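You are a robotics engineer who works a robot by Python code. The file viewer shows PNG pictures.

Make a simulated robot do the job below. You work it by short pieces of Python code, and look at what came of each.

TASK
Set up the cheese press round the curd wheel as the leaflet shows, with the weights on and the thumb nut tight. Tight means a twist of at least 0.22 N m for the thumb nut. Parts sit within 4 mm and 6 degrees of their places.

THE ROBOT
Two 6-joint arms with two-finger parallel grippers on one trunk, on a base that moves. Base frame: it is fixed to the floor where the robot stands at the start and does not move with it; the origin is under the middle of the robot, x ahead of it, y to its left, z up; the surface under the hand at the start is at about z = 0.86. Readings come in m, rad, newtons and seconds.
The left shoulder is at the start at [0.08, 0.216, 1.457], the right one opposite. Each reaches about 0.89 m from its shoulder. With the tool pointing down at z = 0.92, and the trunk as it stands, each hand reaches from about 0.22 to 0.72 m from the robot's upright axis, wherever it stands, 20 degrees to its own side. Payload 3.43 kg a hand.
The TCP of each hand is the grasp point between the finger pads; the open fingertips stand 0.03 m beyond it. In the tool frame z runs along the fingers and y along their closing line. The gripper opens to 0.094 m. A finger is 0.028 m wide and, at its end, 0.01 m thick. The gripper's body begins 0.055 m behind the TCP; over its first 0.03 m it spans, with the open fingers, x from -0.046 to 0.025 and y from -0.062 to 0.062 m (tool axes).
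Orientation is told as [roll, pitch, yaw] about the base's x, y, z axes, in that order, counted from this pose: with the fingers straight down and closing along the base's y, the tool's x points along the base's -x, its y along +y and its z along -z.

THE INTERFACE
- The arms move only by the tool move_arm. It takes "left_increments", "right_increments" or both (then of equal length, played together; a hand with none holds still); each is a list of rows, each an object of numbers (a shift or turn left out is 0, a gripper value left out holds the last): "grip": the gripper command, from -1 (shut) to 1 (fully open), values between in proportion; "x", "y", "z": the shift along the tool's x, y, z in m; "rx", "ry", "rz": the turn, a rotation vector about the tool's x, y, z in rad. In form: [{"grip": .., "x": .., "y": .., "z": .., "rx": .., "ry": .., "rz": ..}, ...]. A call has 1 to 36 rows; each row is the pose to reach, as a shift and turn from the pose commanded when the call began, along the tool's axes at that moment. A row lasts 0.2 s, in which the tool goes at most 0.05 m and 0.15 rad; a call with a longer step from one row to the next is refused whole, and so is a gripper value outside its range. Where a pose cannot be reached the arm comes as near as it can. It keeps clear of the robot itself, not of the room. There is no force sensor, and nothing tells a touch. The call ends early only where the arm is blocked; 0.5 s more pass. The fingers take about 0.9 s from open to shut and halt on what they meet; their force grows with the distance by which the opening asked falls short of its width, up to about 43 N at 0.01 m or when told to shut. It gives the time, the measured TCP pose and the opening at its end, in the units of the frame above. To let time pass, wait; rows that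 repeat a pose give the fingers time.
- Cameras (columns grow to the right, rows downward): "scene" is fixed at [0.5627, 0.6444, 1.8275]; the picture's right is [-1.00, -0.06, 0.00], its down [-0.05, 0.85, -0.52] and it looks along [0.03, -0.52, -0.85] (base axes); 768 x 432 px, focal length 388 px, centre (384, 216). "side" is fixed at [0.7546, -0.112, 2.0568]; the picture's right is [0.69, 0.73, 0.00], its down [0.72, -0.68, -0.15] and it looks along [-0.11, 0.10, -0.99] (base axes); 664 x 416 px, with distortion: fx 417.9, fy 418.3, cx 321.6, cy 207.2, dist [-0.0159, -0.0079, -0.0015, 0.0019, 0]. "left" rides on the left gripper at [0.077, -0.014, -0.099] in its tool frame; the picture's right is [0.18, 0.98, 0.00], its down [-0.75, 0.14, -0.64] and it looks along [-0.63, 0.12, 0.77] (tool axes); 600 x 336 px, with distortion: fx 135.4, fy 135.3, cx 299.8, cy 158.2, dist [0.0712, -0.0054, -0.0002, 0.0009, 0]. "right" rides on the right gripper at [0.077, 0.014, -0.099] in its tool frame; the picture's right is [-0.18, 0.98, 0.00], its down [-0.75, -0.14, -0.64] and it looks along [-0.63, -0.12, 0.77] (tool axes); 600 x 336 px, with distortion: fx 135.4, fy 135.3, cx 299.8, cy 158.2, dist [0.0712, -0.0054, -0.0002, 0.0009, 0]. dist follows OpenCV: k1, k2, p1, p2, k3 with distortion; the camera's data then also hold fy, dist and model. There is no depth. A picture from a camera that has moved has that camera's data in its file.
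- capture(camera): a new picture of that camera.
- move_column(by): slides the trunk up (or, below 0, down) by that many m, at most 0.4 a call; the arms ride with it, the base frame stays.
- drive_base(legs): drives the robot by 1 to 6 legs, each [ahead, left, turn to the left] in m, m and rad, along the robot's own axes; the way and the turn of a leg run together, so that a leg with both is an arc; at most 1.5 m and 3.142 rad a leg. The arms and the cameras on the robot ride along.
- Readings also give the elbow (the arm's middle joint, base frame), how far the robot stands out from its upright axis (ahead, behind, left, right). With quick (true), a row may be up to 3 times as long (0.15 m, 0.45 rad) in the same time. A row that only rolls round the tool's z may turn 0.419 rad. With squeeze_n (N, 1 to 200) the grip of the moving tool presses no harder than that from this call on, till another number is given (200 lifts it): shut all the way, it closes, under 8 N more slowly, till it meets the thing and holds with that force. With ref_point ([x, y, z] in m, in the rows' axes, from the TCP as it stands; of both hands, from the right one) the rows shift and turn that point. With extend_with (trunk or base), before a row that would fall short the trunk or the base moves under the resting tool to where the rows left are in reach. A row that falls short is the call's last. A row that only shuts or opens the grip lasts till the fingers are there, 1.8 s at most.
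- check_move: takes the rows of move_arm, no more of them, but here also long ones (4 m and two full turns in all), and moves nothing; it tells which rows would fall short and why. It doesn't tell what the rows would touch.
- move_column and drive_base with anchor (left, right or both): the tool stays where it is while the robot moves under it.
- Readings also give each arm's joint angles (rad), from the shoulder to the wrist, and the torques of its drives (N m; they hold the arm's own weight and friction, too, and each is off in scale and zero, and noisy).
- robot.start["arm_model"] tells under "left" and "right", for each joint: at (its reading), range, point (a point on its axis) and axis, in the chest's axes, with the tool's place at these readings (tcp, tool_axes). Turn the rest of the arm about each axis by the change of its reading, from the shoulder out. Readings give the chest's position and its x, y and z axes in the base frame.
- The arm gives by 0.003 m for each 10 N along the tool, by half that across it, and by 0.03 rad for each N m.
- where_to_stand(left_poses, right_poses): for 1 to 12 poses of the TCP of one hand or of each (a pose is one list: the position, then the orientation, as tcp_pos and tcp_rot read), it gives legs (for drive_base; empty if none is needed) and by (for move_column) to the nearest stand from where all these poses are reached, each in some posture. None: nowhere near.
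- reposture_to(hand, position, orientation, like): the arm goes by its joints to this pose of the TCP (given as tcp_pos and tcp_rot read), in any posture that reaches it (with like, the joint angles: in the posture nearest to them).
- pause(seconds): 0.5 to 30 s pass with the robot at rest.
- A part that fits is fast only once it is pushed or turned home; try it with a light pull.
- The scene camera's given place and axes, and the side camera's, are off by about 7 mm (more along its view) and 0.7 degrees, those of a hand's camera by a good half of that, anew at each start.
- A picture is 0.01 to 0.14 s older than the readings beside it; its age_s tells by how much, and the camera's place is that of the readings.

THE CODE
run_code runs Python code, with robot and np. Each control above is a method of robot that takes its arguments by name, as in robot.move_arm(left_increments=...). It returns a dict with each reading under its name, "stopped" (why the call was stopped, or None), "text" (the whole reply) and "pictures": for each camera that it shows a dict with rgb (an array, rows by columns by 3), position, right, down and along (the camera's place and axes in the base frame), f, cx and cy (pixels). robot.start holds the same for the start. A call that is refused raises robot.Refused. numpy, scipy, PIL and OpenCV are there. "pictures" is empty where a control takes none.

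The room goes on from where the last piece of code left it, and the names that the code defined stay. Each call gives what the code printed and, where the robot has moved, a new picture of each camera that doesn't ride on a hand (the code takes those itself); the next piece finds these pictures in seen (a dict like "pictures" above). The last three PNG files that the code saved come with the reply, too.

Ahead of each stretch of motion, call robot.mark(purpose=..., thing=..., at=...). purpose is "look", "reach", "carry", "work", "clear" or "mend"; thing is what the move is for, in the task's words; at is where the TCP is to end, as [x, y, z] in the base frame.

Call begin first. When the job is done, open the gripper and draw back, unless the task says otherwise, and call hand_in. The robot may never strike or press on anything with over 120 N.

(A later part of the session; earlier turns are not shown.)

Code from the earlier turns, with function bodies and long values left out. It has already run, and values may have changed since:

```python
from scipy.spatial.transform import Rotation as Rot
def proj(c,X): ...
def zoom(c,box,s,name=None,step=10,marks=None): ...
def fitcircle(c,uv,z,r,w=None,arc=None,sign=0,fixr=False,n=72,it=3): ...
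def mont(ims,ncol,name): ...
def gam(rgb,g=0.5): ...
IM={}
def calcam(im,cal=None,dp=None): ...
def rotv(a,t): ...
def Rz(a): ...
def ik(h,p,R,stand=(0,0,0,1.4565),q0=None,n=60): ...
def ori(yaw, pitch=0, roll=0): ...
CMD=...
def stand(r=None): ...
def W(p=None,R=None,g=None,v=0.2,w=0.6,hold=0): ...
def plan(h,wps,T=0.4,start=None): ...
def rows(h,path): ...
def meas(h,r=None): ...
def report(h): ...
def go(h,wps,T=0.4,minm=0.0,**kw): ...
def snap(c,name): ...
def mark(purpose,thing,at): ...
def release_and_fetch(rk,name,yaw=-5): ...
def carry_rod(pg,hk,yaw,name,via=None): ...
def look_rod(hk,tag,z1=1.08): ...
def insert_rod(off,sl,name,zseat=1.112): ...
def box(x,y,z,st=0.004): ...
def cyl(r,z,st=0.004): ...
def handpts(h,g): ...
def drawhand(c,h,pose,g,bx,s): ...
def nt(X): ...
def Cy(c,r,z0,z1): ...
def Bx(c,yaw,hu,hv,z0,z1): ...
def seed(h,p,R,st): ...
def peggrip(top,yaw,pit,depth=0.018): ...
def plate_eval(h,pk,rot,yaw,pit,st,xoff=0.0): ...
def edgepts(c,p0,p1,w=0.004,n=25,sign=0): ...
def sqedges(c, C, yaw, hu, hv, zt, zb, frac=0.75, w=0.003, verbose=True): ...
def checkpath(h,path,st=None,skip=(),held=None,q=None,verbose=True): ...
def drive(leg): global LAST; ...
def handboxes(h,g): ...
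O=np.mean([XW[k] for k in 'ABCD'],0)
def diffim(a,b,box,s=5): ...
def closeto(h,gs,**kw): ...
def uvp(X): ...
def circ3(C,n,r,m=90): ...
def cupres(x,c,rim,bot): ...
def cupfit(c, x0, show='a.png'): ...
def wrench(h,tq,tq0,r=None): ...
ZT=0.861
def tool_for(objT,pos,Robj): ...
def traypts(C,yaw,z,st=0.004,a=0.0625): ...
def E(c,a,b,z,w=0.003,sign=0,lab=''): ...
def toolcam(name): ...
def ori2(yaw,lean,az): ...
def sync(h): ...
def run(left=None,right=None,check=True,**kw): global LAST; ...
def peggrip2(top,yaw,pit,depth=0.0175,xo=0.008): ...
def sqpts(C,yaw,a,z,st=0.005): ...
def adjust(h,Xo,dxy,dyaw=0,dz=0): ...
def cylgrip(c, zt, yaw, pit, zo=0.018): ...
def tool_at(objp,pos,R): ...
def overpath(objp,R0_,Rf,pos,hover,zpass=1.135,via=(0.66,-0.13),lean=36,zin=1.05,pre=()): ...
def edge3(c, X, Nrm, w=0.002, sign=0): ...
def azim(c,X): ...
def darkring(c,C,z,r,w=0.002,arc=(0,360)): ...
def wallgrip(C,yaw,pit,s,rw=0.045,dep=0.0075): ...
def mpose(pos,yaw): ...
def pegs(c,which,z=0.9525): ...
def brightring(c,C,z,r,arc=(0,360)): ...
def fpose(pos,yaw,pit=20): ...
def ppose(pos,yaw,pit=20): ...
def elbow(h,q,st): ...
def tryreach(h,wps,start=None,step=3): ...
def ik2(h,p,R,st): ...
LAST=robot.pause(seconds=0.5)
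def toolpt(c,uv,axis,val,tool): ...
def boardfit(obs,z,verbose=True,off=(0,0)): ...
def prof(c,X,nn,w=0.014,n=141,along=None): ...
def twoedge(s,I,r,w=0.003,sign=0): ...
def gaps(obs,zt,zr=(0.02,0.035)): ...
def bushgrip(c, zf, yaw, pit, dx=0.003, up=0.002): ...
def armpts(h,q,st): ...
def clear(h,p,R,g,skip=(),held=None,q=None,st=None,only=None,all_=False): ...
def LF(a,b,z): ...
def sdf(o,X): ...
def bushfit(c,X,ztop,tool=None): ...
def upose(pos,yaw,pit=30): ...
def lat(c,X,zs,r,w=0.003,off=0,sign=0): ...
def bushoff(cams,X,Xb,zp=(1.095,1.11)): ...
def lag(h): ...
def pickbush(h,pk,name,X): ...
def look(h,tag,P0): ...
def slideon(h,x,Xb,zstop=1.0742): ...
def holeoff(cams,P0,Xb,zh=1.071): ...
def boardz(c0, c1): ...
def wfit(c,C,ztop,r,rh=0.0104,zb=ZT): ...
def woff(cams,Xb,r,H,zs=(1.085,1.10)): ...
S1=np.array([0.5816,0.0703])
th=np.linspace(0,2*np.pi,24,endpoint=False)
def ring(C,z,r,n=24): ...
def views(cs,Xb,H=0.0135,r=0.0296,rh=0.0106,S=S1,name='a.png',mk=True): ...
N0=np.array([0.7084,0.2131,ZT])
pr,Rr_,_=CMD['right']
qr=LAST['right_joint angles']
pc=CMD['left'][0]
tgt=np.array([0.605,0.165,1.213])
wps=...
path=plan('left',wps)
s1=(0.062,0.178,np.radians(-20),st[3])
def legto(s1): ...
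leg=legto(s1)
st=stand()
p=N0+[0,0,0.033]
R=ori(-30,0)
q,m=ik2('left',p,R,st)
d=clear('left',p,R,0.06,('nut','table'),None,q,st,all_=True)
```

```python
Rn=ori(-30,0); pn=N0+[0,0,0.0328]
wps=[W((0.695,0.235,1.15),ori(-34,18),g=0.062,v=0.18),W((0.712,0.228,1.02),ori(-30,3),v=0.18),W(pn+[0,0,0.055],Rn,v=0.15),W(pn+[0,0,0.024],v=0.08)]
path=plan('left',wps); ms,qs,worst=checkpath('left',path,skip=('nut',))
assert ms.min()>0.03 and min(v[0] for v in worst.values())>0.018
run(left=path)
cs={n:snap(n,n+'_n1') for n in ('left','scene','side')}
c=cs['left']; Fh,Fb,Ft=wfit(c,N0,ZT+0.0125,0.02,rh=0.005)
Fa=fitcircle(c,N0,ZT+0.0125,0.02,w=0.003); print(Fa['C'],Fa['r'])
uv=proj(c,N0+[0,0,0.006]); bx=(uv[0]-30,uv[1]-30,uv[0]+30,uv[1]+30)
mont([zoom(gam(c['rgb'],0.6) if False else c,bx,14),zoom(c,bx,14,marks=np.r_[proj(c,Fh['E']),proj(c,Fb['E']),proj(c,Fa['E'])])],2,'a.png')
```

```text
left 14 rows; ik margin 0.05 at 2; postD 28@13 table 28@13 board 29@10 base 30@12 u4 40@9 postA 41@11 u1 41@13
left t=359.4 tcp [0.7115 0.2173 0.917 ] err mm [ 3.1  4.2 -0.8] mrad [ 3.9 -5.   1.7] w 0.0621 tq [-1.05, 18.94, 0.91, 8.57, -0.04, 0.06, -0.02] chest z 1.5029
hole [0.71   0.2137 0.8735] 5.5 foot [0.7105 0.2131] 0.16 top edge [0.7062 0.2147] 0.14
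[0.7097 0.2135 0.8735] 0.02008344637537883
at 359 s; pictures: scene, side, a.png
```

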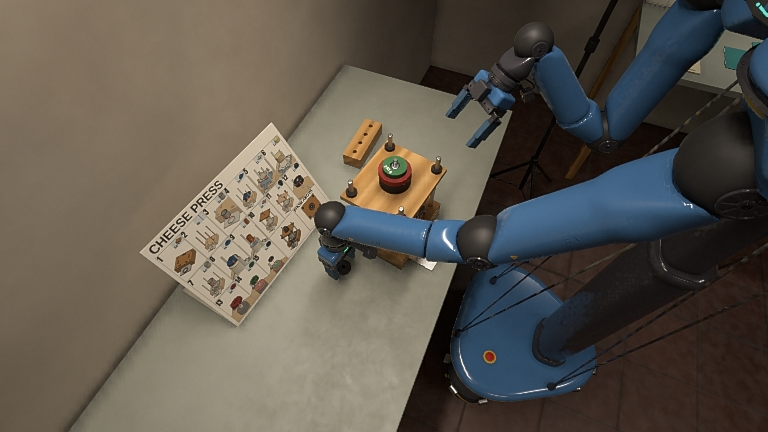

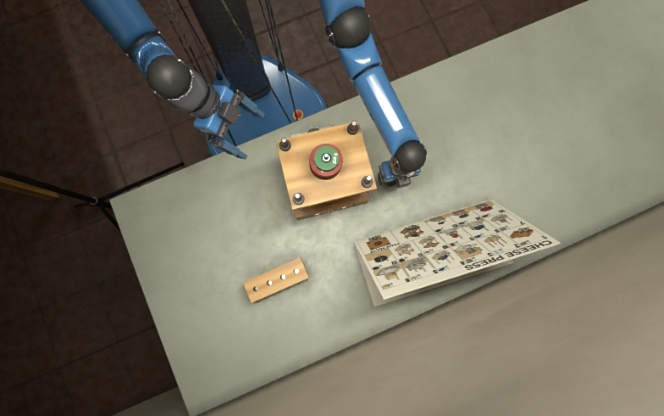

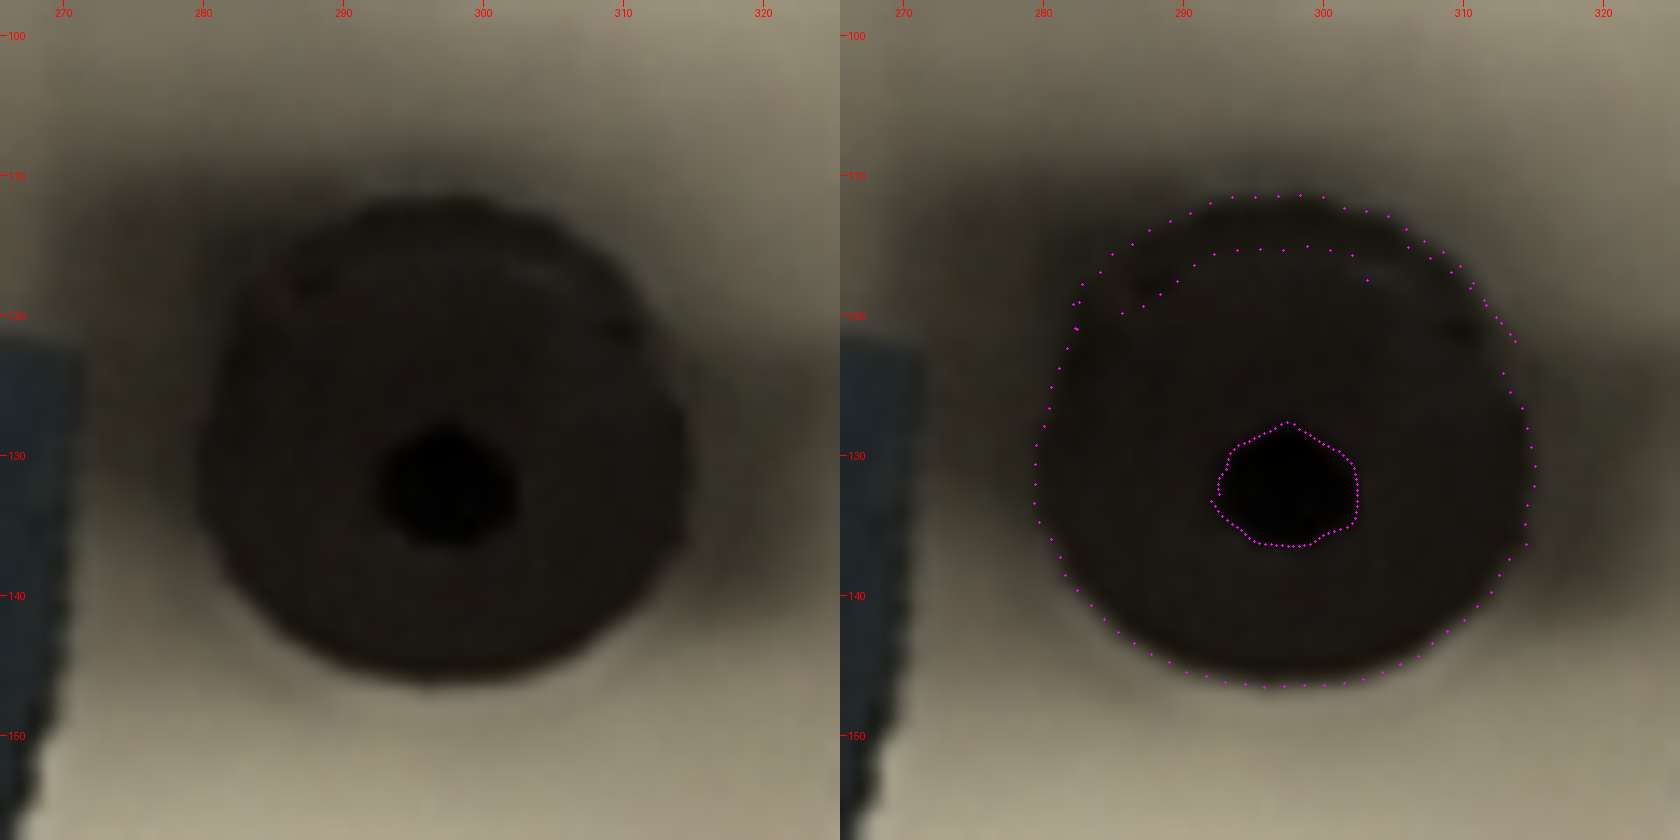

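```python
N1=np.array([0.7100,0.2135,ZT])
pm,Rm=IM['left_n1']['tool']; tip=pm+Rm@np.array([0,0,0.026]); d=np.r_[N1[:2]-tip[:2],0]; print(d)
pc=CMD['left'][0]; dz=(ZT+0.0018+0.031)-pm[2]
Rc=Rot.from_rotvec([-0.003,0.004,0]).as_matrix()@CMD['left'][1]
go('left',[W(pc+d+[0,0,-0.009],Rc,v=0.04),W(pc+d+[0,0,dz],g=0.054,v=0.05)],T=0.3)
c=snap('left','l_n2'); Fh,Fb,Ft=wfit(c,N1,ZT+0.012,0.02,rh=0.0055); az=azim(c,N1)
Fa=fitcircle(c,N1,ZT+0.012,0.02,w=0.003,arc=(az+110,az+250),fixr=True); print(Fa['C'],Fa['r'])
p,R=IM['l_n2']['tool']; print('in tool: hole',R.T@(Fh['C']-p),'far',R.T@(Fa['C']-p),'foot',R.T@(Fb['C']-p),'tip z',p[2]-0.031-ZT, 'axis',R[:,2])
uv=proj(c,N1+[0,0,0.006]); bx=(uv[0]-36,uv[1]-30,uv[0]+36,uv[1]+30)
g=(255*(c['rgb']/255.)**0.55).astype(np.uint8)
mont([zoom(g,bx,12),zoom(g,bx,12,marks=np.r_[proj(c,Fh['E']),proj(c,Fb['E']),proj(c,Fa['E'])])],2,'a.png')
```

```text
[-0.0014 -0.0038  0.    ]
left t=361.5 tcp [0.7103 0.215  0.8942] err mm [ 3.3  5.7 -0.2] mrad [ 4.  -6.6  1.8] w 0.0543 tq [-1.46, 19.51, 1.5, 8.05, -0.01, 0.13, 0.03] chest z 1.5029
hole [0.7102 0.2135 0.873 ] 5.6 foot [0.7106 0.2132] 0.17 top edge [0.7111 0.2134] 0.33
[0.7099 0.2133 0.873 ] 0.02
in tool: hole [-0.0008 -0.0008  0.0208] far [-0.0007 -0.0011  0.0208] foot [-0.0013 -0.0009  0.0328] tip z 0.0017910840310961795 axis [ 0.0026  0.0001 -1.    ]
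at 362 s; pictures: scene, side, a.png
```

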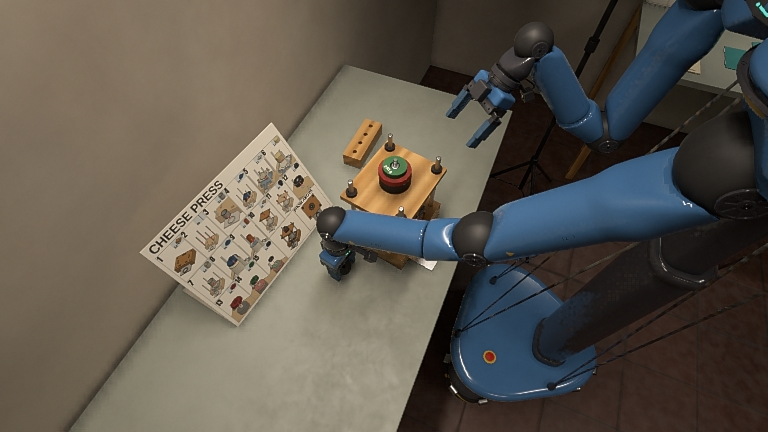

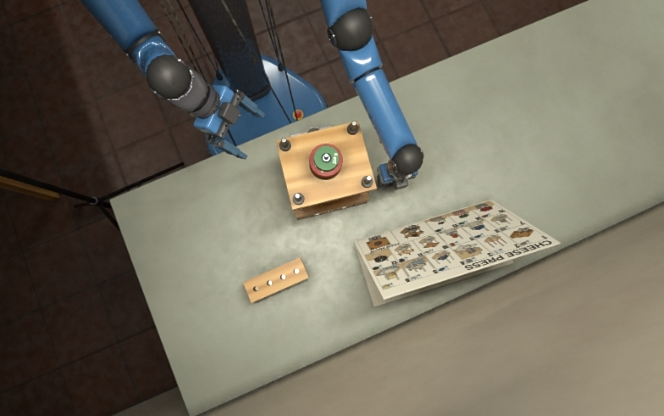

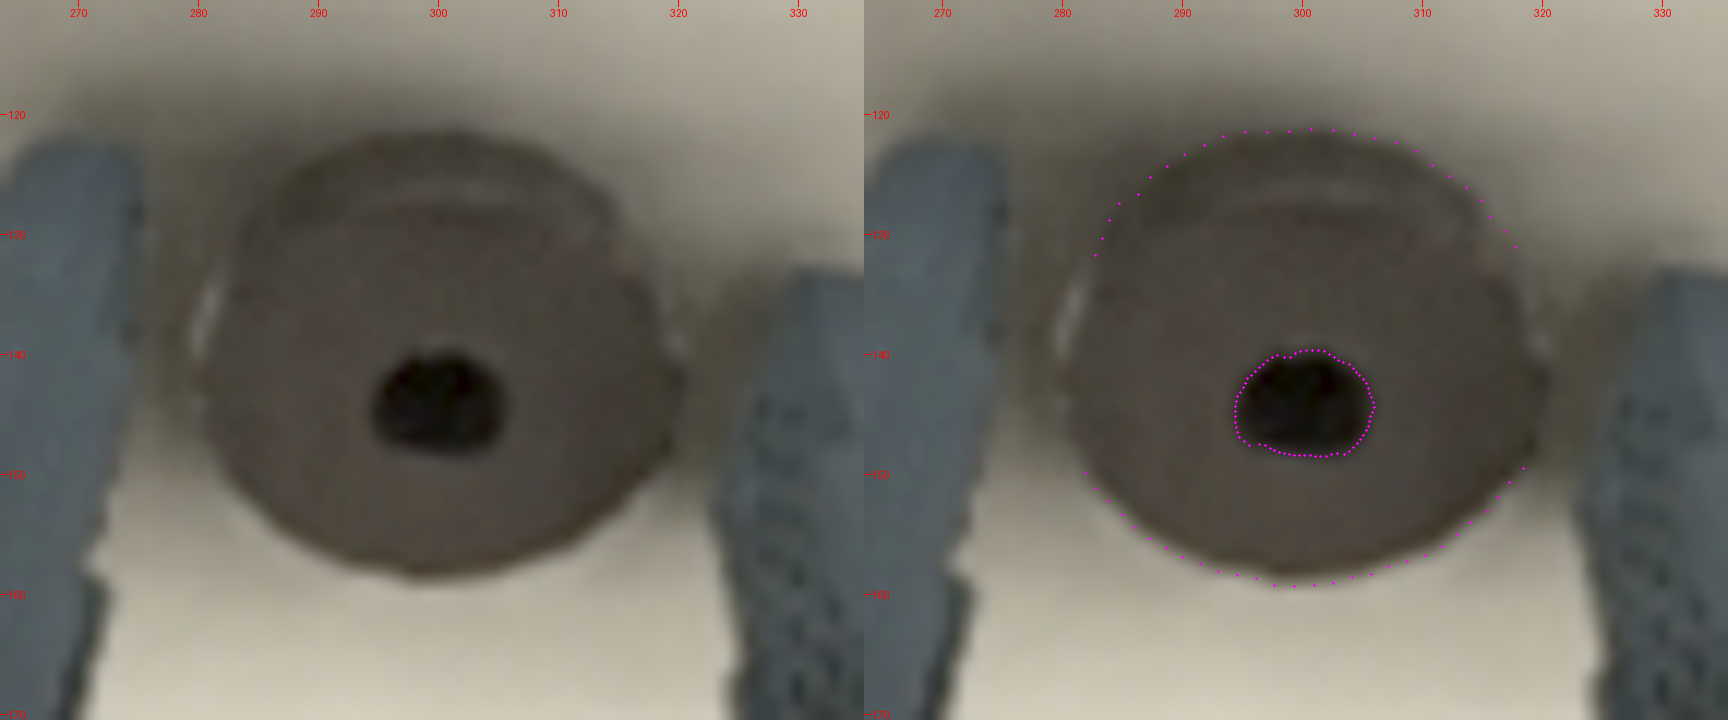

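```python
pm,Rm=IM['l_n2']['tool']; CMD['left'][0]=pm+[0,-0.0008,0.0003]; CMD['left'][1]=Rm.copy()
pc=CMD['left'][0]+Rm@np.array([-0.0008,-0.0003,0])
run(left=[(pc,Rm,0.046),(pc,Rm,0.040),(pc,Rm,0.029)],squeeze_n=25)
c=snap('left','l_n3')
def nutfit(name,z,tag='a.png',C0=None,show=True):
    c=calcam(IM[name]); p,R=IM[name]['tool']; C0=(p+R@np.array([0,0,0.021])) if C0 is None else np.r_[C0[:2],z]
    az=azim(c,C0); Fh=fitcircle(c,C0,z,0.0055,w=0.003,sign=1); Fa=fitcircle(c,C0,z,0.02,w=0.002,arc=(az+125,az+235),fixr=True); Fb=fitcircle(c,C0,z-0.012,0.02,w=0.002,arc=(az-50,az+50),fixr=True)
    print('in tool: hole',R.T@(Fh['C']-p),round(Fh['r']*1e3,1),'far',R.T@(Fa['C']-p),'foot',R.T@(Fb['C']-p))
    if show:
        uv=proj(c,C0-[0,0,0.006]); bx=(round(uv[0])-36,round(uv[1])-30,round(uv[0])+36,round(uv[1])+30); g=(255*(c['rgb']/255.)**0.55).astype(np.uint8)
        mont([zoom(g,bx,12),zoom(g,bx,12,marks=np.r_[proj(c,Fh['E']),proj(c,Fb['E']),proj(c,Fa['E'])])],2,tag)
    return Fh,Fa,Fb
Fh,Fa,Fb=nutfit('l_n3',ZT+0.012)
```

```text
left t=362.8 tcp [0.7096 0.2141 0.8946] err mm [-0.8  1.   0.5] mrad [1.6 1.7 0.5] w 0.0382 tq [-0.84, 19.49, 1.08, 8.54, 0.01, 0.16, -0.05] chest z 1.5029
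in tool: hole [-0.0006  0.0001  0.0213] 5.8 far [0.0001 0.0001 0.0213] foot [-0.0005  0.0001  0.0333]
at 363 s; pictures: scene, side, a.png
```

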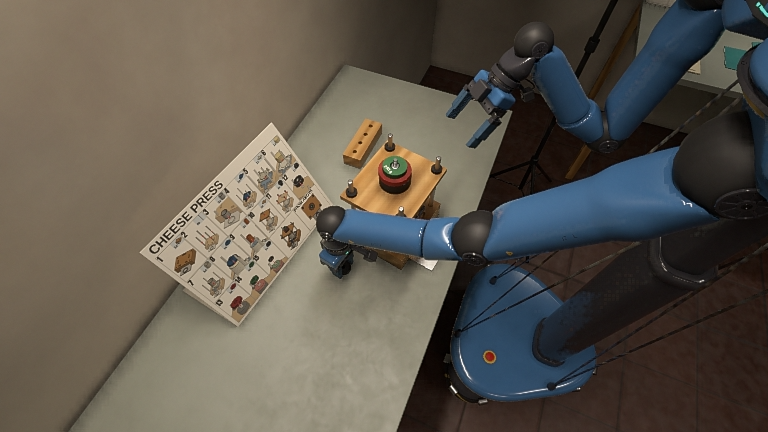

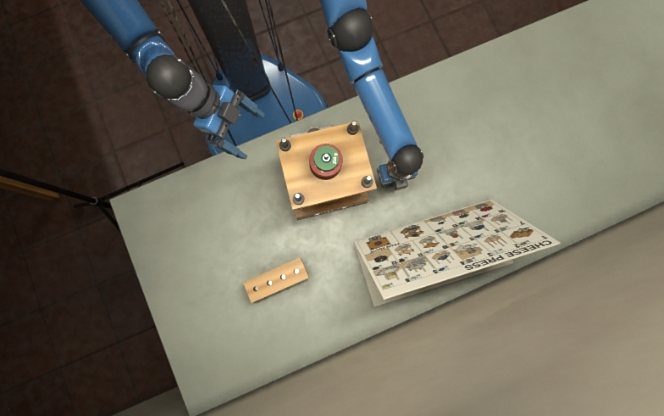

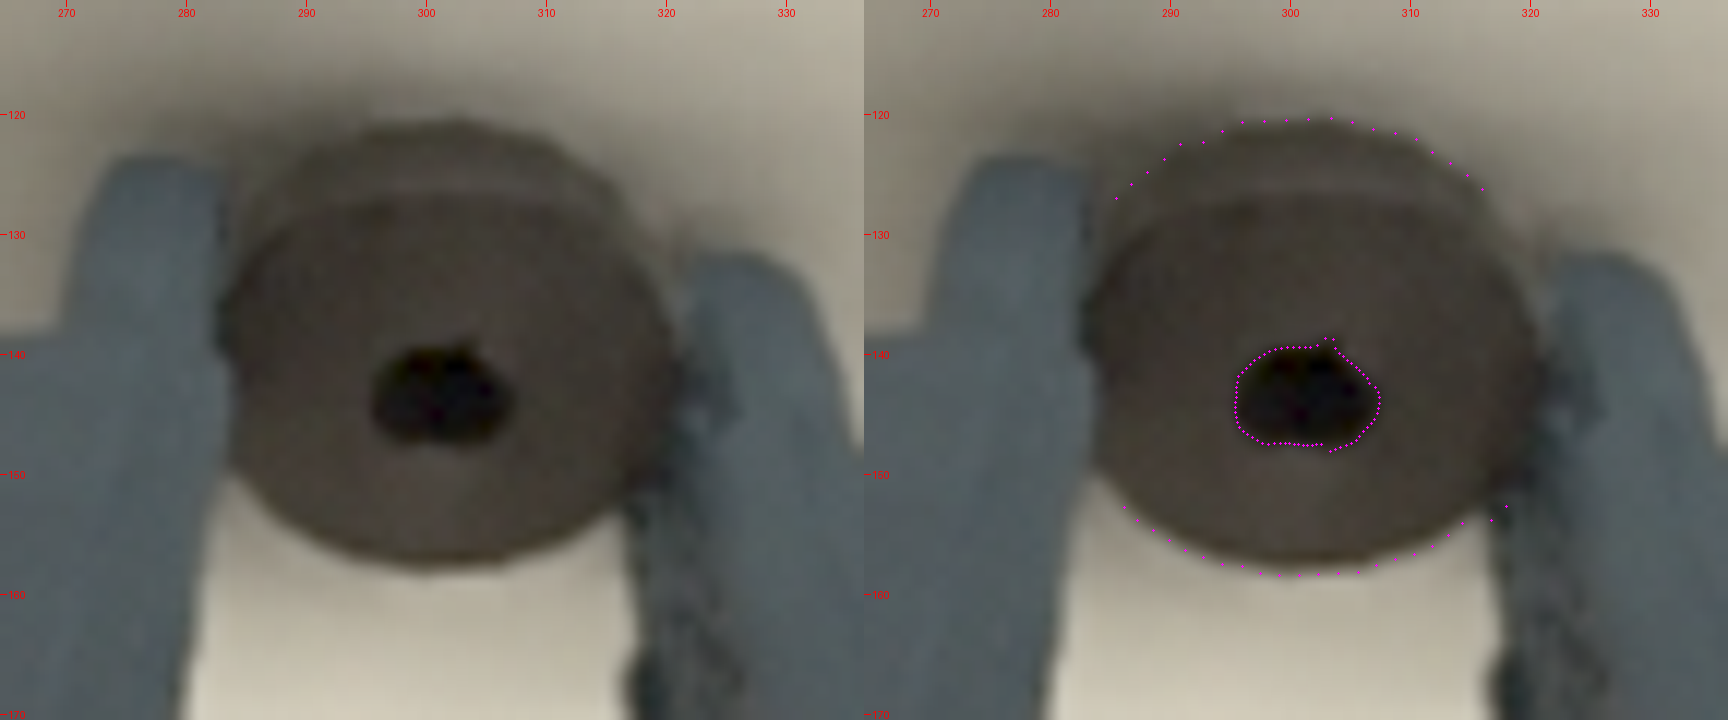

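```python
nT=np.array([-0.0003,0.0001,0.0333]); pn0,Rn0=IM['l_n3']['tool']; nA=Rn0.T@np.array([0,0,1.]); print(nA)
def wind(R,deg): return R@rotv([0,0,1.],-np.radians(deg))
pc=CMD['left'][0]; PW=np.array([0.655,0.155,1.215])
wps=[W(pc+[0,0,0.05],v=0.12),W((0.714,0.228,1.02),ori(-30,3),v=0.18),W((0.708,0.23,1.09),wind(ori(-28,11),5),v=0.18,w=0.7),W((0.69,0.215,1.17),wind(ori(-26,21),40),v=0.18,w=0.7),W(PW,wind(ori(-25,28),85),v=0.18,w=0.7)]
path=plan('left',wps); held=np.array([nT+[0.02*np.cos(t),0.02*np.sin(t),0] for t in th])
ms,qs,worst=checkpath('left',path[1:],skip=('nut','table'),held=held); print(np.round(ms,2),np.round(qs[-1],2))
st=stand(); 
for b in (0.18,0.19,0.2):
    s2=(st[0]-b*np.cos(st[2]),st[1]-b*np.sin(st[2]),st[2],st[3]); sh=np.array(s2[:2])+(Rz(s2[2])@[0.0797,0.2157,0])[:2]
    print(b,np.linalg.norm(sh-S1),np.degrees(np.arctan2(*(S1-sh)[::-1])),ik('left',*path[-1][:2],s2,qs[-1])[1],ik('right',*CMD['right'][:2],s2,LAST['right_joint angles'])[1],[round(ik2('left',np.r_[S1,z],ori(-30,0),s2)[1],2) for z in (1.165,1.2)])
print(robot.check_move(left_increments=rows('left',path))['text'])
```

```text
[-0.0004  0.0016 -1.    ]
left 18 rows; ik margin 0.05 at 17; postD 29@0 board 33@1 u4 41@2 postA 42@0 u1 43@0 base 47@0 held-base 62@0
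[0.58 0.49 0.39 0.3  0.23 0.18 0.15 0.13 0.11 0.09 0.08 0.07 0.06 0.06 0.06 0.05 0.05 0.05] [-0.08  0.35  0.    2.1   0.01 -1.96  1.47]
0.18 0.6406449220097218 -32.42708228693482 0.39416842673244656 0.22971825152665737 [np.float64(0.21), np.float64(0.12)]
0.19 0.6503877560035137 -32.22707790651342 0.4213000507930236 0.24224539453087424 [np.float64(0.26), np.float64(0.17)]
0.2 0.6601382811364066 -32.0329795195288 0.4499694601885009 0.2553560790600571 [np.float64(0.27), np.float64(0.23)]
every row is in reach
at 363 s; pictures: scene, side
```

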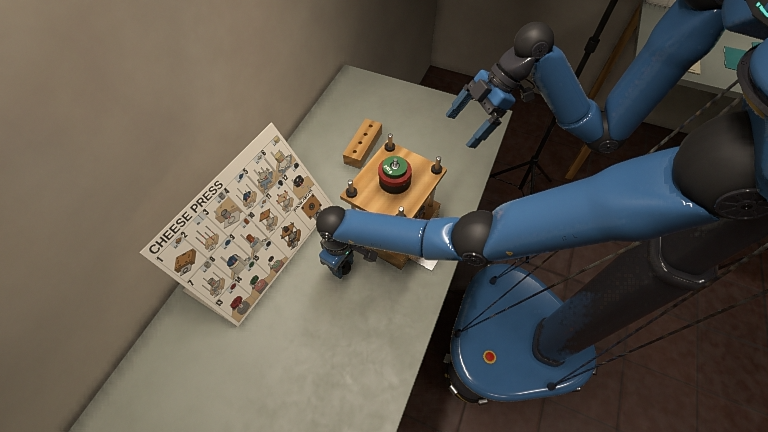

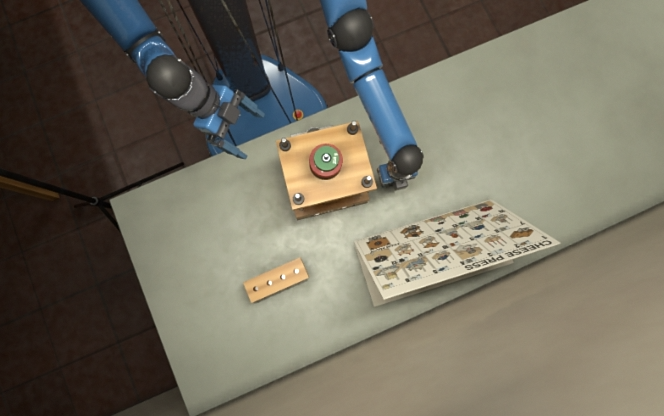

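```python
mark('carry','thumb nut',[*S1,1.186])
run(left=path)
b0={h:meas(h) for h in CMD}
LAST=robot.drive_base(legs=[[-0.18,0,0]],anchor='both'); print(LAST['text'])
for h in CMD: report(h); print(meas(h)[0]-b0[h][0])
st=stand(); sh=np.array(st[:2])+(Rz(st[2])@[0.0797,0.2157,0])[:2]; print(st,np.linalg.norm(sh-S1),np.degrees(np.arctan2(*(S1-sh)[::-1])))
cs={n:snap(n,n+'_n4') for n in ('left','right','scene','side')}
mont([zoom(cs['left'],(0,0,600,336),2,step=50),zoom(cs['right'],(0,0,600,336),2,step=50)],1,'c.png')
```

```text
left t=367.1 tcp [0.6562 0.1561 1.2147] err mm [ 1.2  1.1 -0.3] mrad [-1.1 -0.1  2. ] w 0.0382 tq [-1.21, 16.16, 0.68, 7.94, -0.03, 0.79, 0.03] chest z 1.5029
t: 371.1
left_tcp_pos: [0.6599, 0.1542, 1.2158]
left_tcp_rot: [-0.488, -0.039, 1.059]
left_gripper_width: 0.0382
left_joint angles: [-0.054, 0.766, 0.0, 1.335, 0.021, -1.613, 1.445]
left_joint torques: [-0.88, 23.35, 1.07, 8.97, -0.02, 1.07, 0.02]
left_elbow: [0.3002, 0.3057, 1.2685]
right_tcp_pos: [0.4225, -0.0291, 1.1822]
right_tcp_rot: [-0.005, -0.58, 0.449]
right_gripper_width: 0.0918
right_joint angles: [-0.143, 0.36, 0.0, 1.913, 0.34, -1.775, -0.487]
right_joint torques: [-0.24, 15.45, -1.5, 6.29, 0.29, 0.7, -0.04]
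right_elbow: [0.0607, -0.0265, 1.1774]
trunk travel left (down, up): [-0.834, 0.006]
robot x, y, heading: [-0.1024, 0.2362, -0.339]
stands out: [0.787, 0.407, 0.373, 0.341]
chest position: [-0.1024, 0.2348, 1.5035]
chest axes: [[0.9437, -0.3307, 0.0002], [0.3307, 0.9437, 0.0], [-0.0001, 0.0001, 1.0]]
left t=371.1 tcp [0.6594 0.154  1.216 ] err mm [ 4.4 -1.   1. ] mrad [-1.1  0.   1.1] w 0.0382 tq [-0.88, 23.35, 1.07, 8.97, -0.02, 1.07, 0.02] chest z 1.5035
[ 0.0032 -0.0021  0.0013]
right t=371.1 tcp [ 0.4232 -0.0292  1.1828] err mm [4.1 2.4 2.8] mrad [-1.2 -5.8  0.3] w 0.0918 tq [-0.24, 15.45, -1.5, 6.29, 0.29, 0.7, -0.04] chest z 1.5035
[ 0.0029 -0.0015  0.0009]
(-0.1024, 0.2348, np.float64(-0.33705709499355135), 1.5035) 0.6368792526581504 -32.44778342094828
at 371 s; pictures: scene, side, c.png
```

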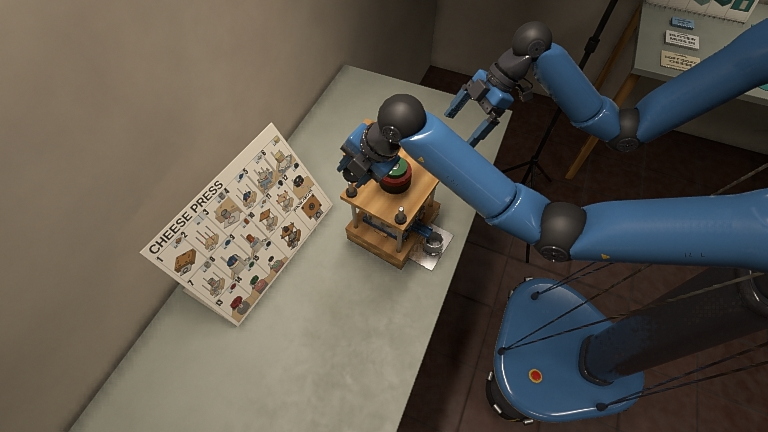

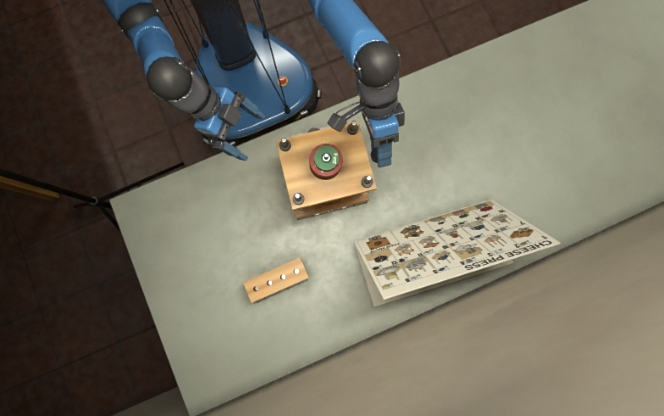

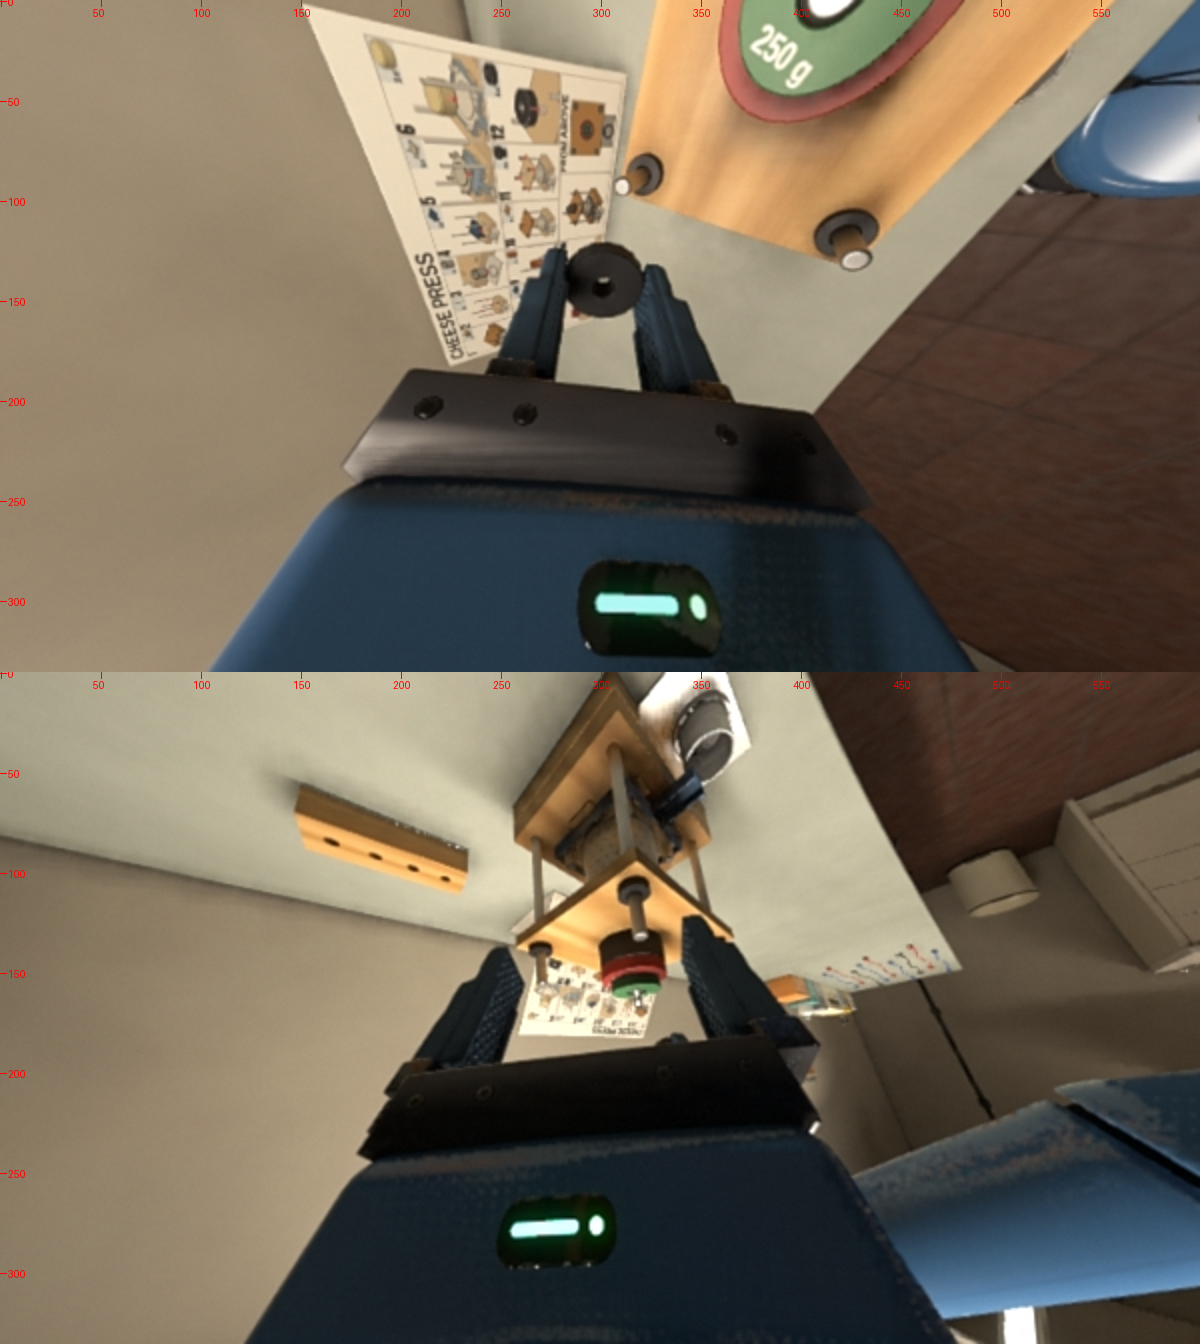

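```python
for h in CMD:
    p,R=IM[h+'_n4']['tool']; CMD[h][0]=p.copy(); CMD[h][1]=R.copy()
c=cs['side']
Fg=fitcircle(c,O,1.133,0.0296,w=0.003,arc=(azim(c,O)+90,azim(c,O)+270),fixr=True); Fs=fitcircle(c,O,1.132,0.0088,w=0.002,arc=(azim(c,O)-110,azim(c,O)+110),sign=-1); Ft=fitcircle(c,O,1.153,0.004,w=0.002,arc=(azim(c,O)+70,azim(c,O)+290),sign=-1)
print('side: green',Fg['C'],'shoulder',Fs['C'],Fs['r'],'stud',Ft['C'],Ft['r'])
S2=np.array([0.5825,0.0703]); YW=-32.4+161
Rv=ori(YW,0); ph=np.r_[S2,1.165]-Rv@nT
wps=[W(np.r_[S2+[0.012,0.013],1.208],wind(ori(-31,4),150),v=0.12,w=0.65),W(ph+[0,0,0.004],Rv,v=0.04,w=0.5),W(ph,v=0.03)]
path=plan('left',wps); ms,qs,worst=checkpath('left',path,skip=('nut',),held=held); print(np.round(qs[-1],2))
assert ms.min()>0.03
run(left=path); print(LAST['left_joint angles'])
buT=nT; buA=nA
cs,Xb=look('left','_n5',S2)
def nviews(cs,Xb,name='a.png',mk=True,S=None,zs=1.153):
    S=S2 if S is None else S; ims=[]
    for n,hw,s in (('left',48,9),('right',24,18),('scene',24,18)):
        c=cs[n]; uv=proj(c,[*S,1.145]); M=np.r_[ring(Xb,Xb[2]+0.012,0.02),ring(Xb,Xb[2],0.02),ring(S,zs,0.004,8),ring(S,1.133,0.0296),ring(S,1.119,0.0385)]
        ims.append(zoom(c,(round(uv[0])-hw,round(uv[1])-hw*3//4,round(uv[0])+hw,round(uv[1])+hw*3//4),s,marks=proj(c,M) if mk else None))
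    c=cs['right']; uv=proj(c,[*S,1.145]); ims.append(zoom(c,(round(uv[0])-24,round(uv[1])-18,round(uv[0])+24,round(uv[1])+18),18))
    mont(ims,2,name)
nviews(cs,Xb)
```

```text
side: green [0.5774 0.0702 1.133 ] shoulder [0.5827 0.0707 1.132 ] 0.008446676524426868 stud [0.5857 0.0672 1.153 ] 0.007632064315092473
left 14 rows; ik margin 0.11 at 11; stud 17@13 held-stud 18@13 held-green 32@13 held-spindle 32@13 spindle 35@13 green 35@13 held-red 46@13
[-0.23  1.    0.    0.89  0.   -1.89  2.81]
left t=375.0 tcp [0.5828 0.0707 1.1962] err mm [-0.   0.6 -2.1] mrad [ 1.1  0.6 -3.2] w 0.0382 tq [-1.91, 25.38, 0.68, 9.46, 0.01, 0.07, -0.02] chest z 1.5019
[-0.229, 0.995, 0.0, 0.899, -0.002, -1.895, 2.806]
bush [0.583  0.0711 1.1624] [0.5 0.8] [-0.0003 -0.0022  1.    ]
at 375 s; pictures: scene, side, a.png
```

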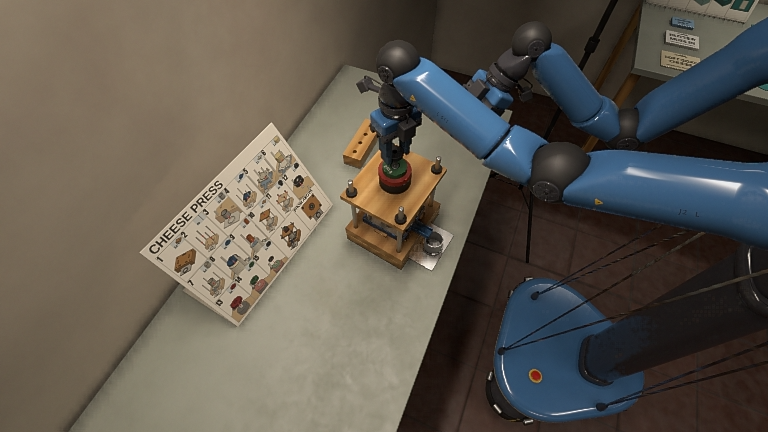

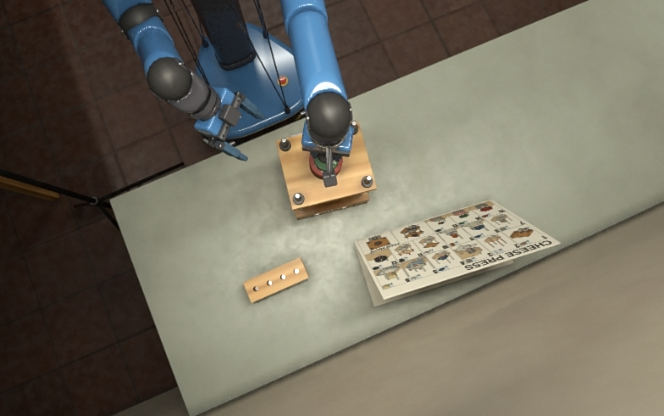

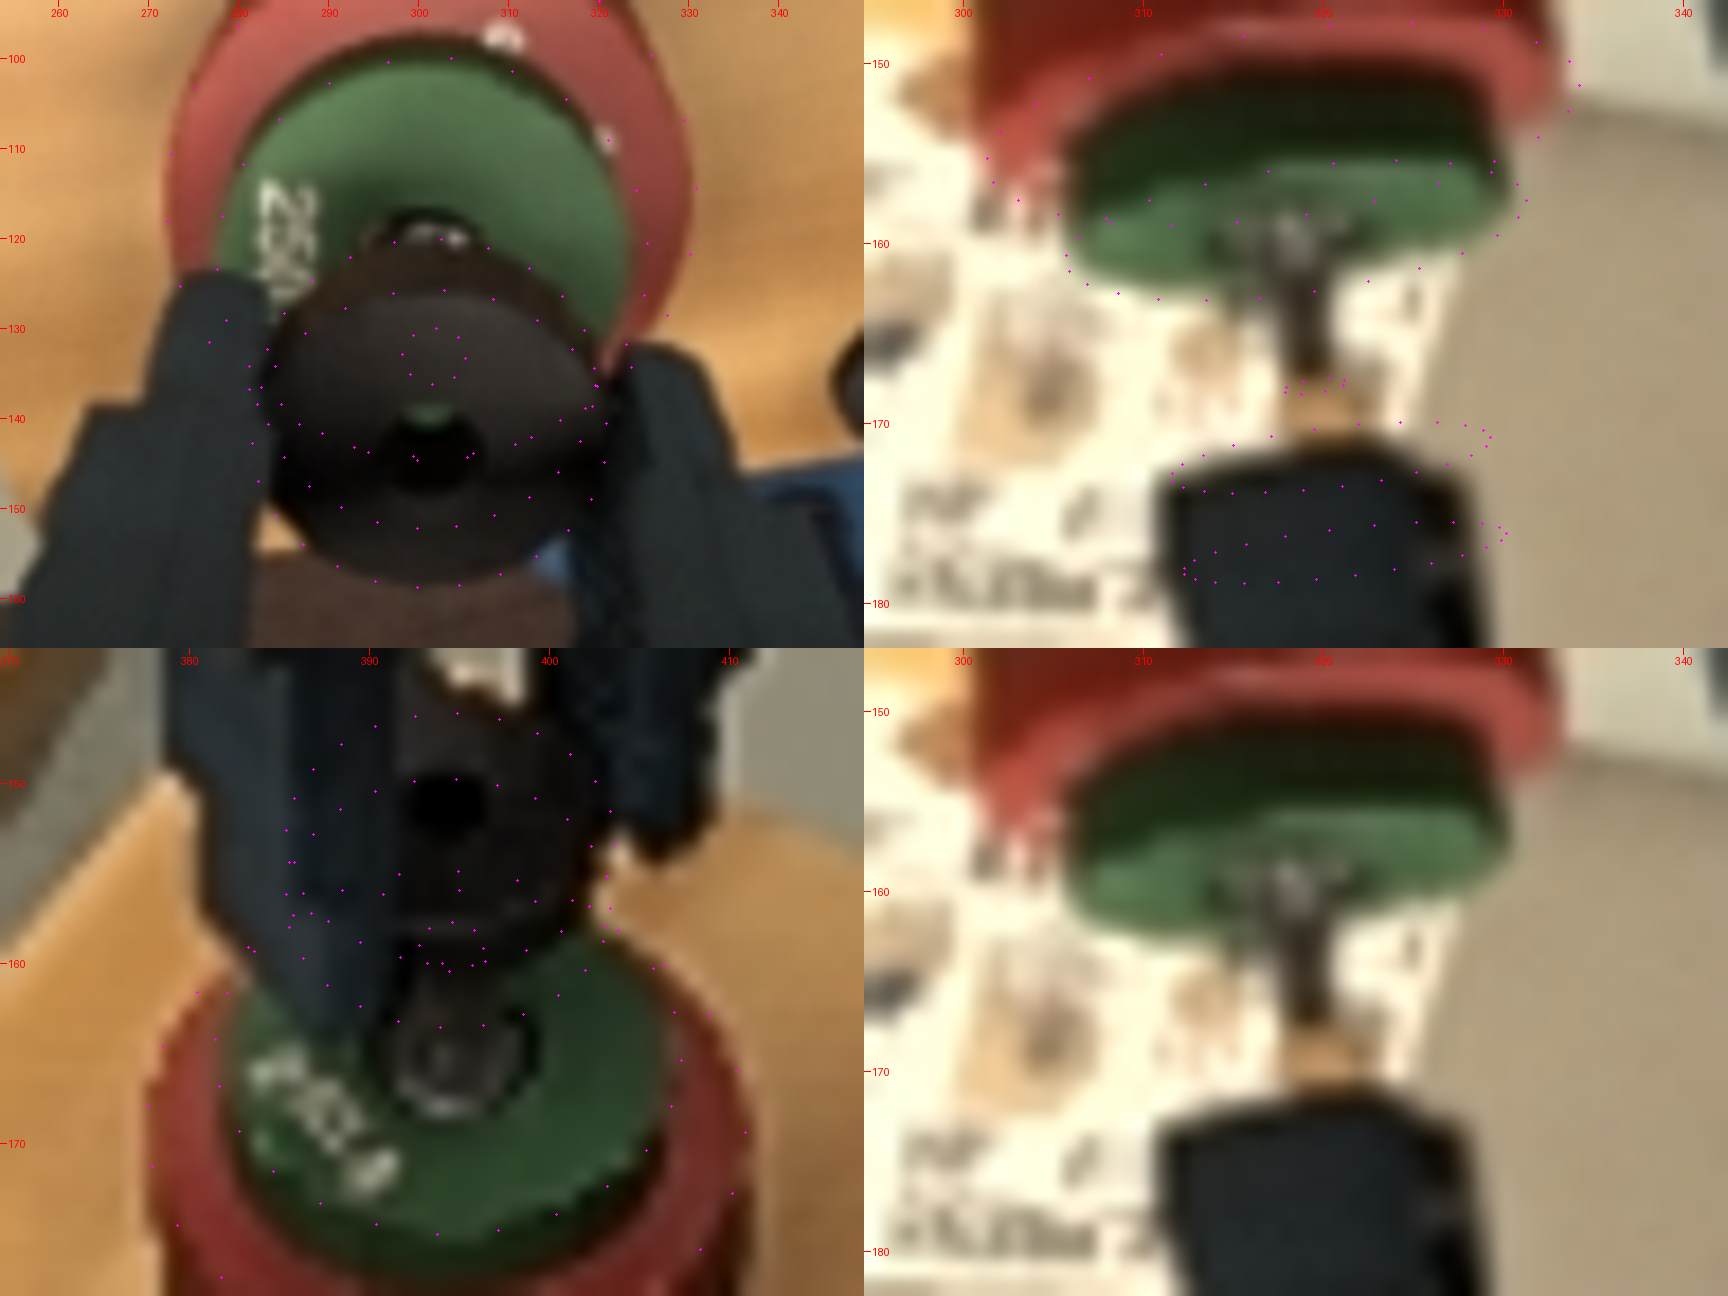

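```python
c=cs['left']; az=azim(c,np.r_[S2,1.13])
for z in (1.132,1.133,1.134):
    F=fitcircle(c,np.r_[S2,z],z,0.0296,w=0.002,arc=(az-75,az+100)); F2=fitcircle(c,np.r_[S2,z],z,0.0296,w=0.002,arc=(az-75,az+100),fixr=True); Fh=fitcircle(c,np.r_[S2,z],z,0.0106,w=0.002,arc=(az-45,az+45),fixr=True,sign=1)
    print(z,'green',F['C'][:2],round(F['r']*1e3,2),F2['C'][:2],round(F2['rms']*1e3,2),'hole',Fh['C'][:2])
F=fitcircle(c,np.r_[S2,1.119],1.119,0.0395,w=0.002,arc=[(az-95,az-45),(az+45,az+95)]); print('red',F['C'],F['r'])
F=fitcircle(c,np.r_[S2,1.119],1.119,0.0296,w=0.002,arc=(az-40,az+40),fixr=True,sign=1); print('green foot',F['C'],F['r'])
nutfit('left_n5',Xb[2]+0.012,show=False); print(Xb)
for n in ('right','scene'):
    c=cs[n]
    for nm,zs,r in (('nut',(Xb[2]+0.003,Xb[2]+0.010),0.0198),('stud',(1.141,1.149),0.004),('green',(1.122,1.131),0.0296),('red',(1.105,1.116),0.0395)):
        o,rr,nn=lat(c,np.r_[S2,0],zs,r,w=0.0025); print(n,nm,round(o*1e3,1),round(rr*1e3,1),nn[:2])
c=cs['scene']; F=fitcircle(c,Xb,Xb[2]+0.012,0.0056,w=0.003,sign=1); print('scene nut hole',F['C'],F['r'])
F=fitcircle(c,np.r_[S2,0],1.133,0.0106,w=0.002,sign=1,arc=(azim(c,O)-100,azim(c,O)+100)); print('scene green hole',F['C'],F['r'])
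# green against the spindle in the earlier free side view
c=calcam(IM['side_n4']); uv=proj(c,[*S2,1.135]); a=zoom(c,(round(uv[0])-16,round(uv[1])-16,round(uv[0])+16,round(uv[1])+16),26,marks=proj(c,np.r_[ring(S2,1.133,0.0296),ring(S2,1.133,0.0106),ring(S2,1.153,0.004,8)]))
c=calcam(IM['left_n0']); uv=proj(c,[*S2,1.135]); b=zoom(c,(round(uv[0])-32,round(uv[1])-32,round(uv[0])+32,round(uv[1])+32),13,marks=proj(c,np.r_[ring(S2,1.133,0.0296),ring(S2,1.133,0.0106),ring(S2,1.153,0.004,8)]))
mont([a,b],2,'a.png')
```

```text
1.132 green [0.5826 0.0719] 29.23 [0.5822 0.0721] 0.27 hole [0.5829 0.071 ]
1.133 green [0.583  0.0716] 29.04 [0.5824 0.0717] 0.3 hole [0.5833 0.0708]
1.134 green [0.5834 0.0712] 28.87 [0.5825 0.0713] 0.23 hole [0.5836 0.0705]
red [0.5846 0.0693 1.119 ] 0.038078464777306635
green foot [0.5825 0.0721 1.119 ] 0.0296
in tool: hole [-0.0004  0.0003  0.0213] 6.0 far [-0.0001  0.      0.0213] foot [ 0.0009 -0.0025  0.0333]
[0.583  0.0711 1.1624]
right nut -2.9 19.5 [-0.4454  0.8953]
right stud -0.2 3.7 [-0.4454  0.8953]
right green -0.6 28.7 [-0.4454  0.8953]
right red -1.3 38.7 [-0.4454  0.8953]
scene nut 0.6 19.2 [0.9997 0.0245]
scene stud -0.4 4.9 [0.9997 0.0245]
scene green 0.2 29.1 [0.9997 0.0245]
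scene red -0.5 39.4 [0.9997 0.0245]
scene nut hole [0.5839 0.0657 1.1744] 0.005416363664853362
scene green hole [0.5821 0.0719 1.133 ] 0.011484159867745876
at 375 s; pictures: a.png
```

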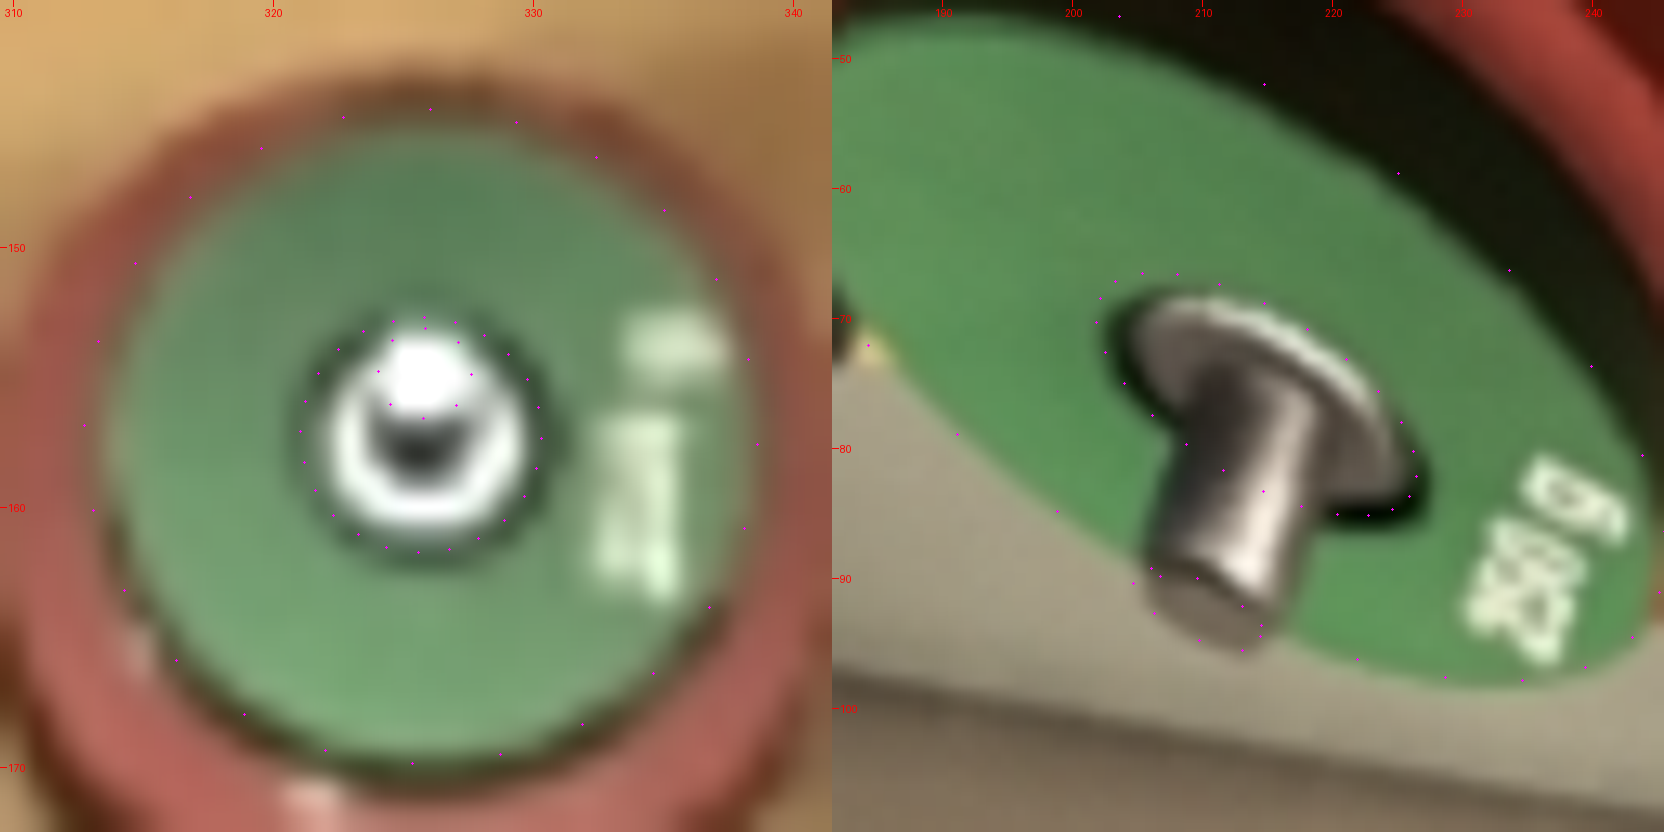

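```python
S3=np.array([0.5818,0.0726]); pc=CMD['left'][0]; d=np.r_[S3-Xb[:2],0]
go('left',[W(pc+d*1.2+[0,0,-0.004],v=0.02),W(pc+d*1.2+[0,0,-0.0095],v=0.02)],T=0.3)
cs,Xb=look('left','_n6',S3)
def nmeas(cs,Xb,zg=1.131):
    c=cs['left']; az=azim(c,np.r_[S3,1.13])
    F=fitcircle(c,np.r_[S3,zg],zg,0.0294,w=0.002,arc=(az-70,az+70)); F2=fitcircle(c,np.r_[S3,zg],zg,0.0294,w=0.002,arc=(az-70,az+70),fixr=True)
    print('left: green',F['C'][:2],round(F['r']*1e3,2),F2['C'][:2],'nut-green mm',np.round((Xb[:2]-F2['C'][:2])*1e3,1))
    for n in ('right','scene'):
        c=cs[n]; out=[]
        for nm,zs,r in (('nut',(Xb[2]+0.005,Xb[2]+0.012),0.0198),('stud',(1.141,1.149),0.0045),('green',(1.122,1.131),0.0296)):
            o,rr,nn=lat(c,np.r_[S2,0],zs,r,w=0.0025); out.append((nm,round(o*1e3,1),round(rr*1e3,1)))
        print(n,out,nn[:2])
    c=cs['scene']; F=fitcircle(c,Xb,Xb[2]+0.014,0.0056,w=0.003,sign=1); print('scene nut hole',F['C'],F['r'])
nmeas(cs,Xb); nviews(cs,Xb+[0,0,0.000],mk=False)
```

```text
left t=376.0 tcp [0.5822 0.0725 1.1878] err mm [ 0.9  0.5 -1. ] mrad [ 2.2  1.7 -3.7] w 0.0382 tq [-1.25, 25.14, 1.21, 9.65, 0.08, 0.21, 0.01] chest z 1.5019
bush [0.5821 0.0728 1.1547] [0.3 0.2] [ 0.0003 -0.0034  1.    ]
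left: green [0.5813 0.0733] 30.16 [0.5823 0.0732] nut-green mm [-0.1 -0.4]
right [('nut', np.float64(-1.5), np.float64(19.7)), ('stud', np.float64(-0.9), np.float64(4.1)), ('green', np.float64(-0.7), np.float64(28.5))] [-0.4453  0.8954]
scene [('nut', np.float64(-0.7), np.float64(18.7)), ('stud', np.float64(2.2), np.float64(4.6)), ('green', np.float64(0.5), np.float64(28.7))] [0.9997 0.0245]
scene nut hole [0.5828 0.0696 1.1687] 0.005258678923569807
at 376 s; pictures: scene, side, a.png
```

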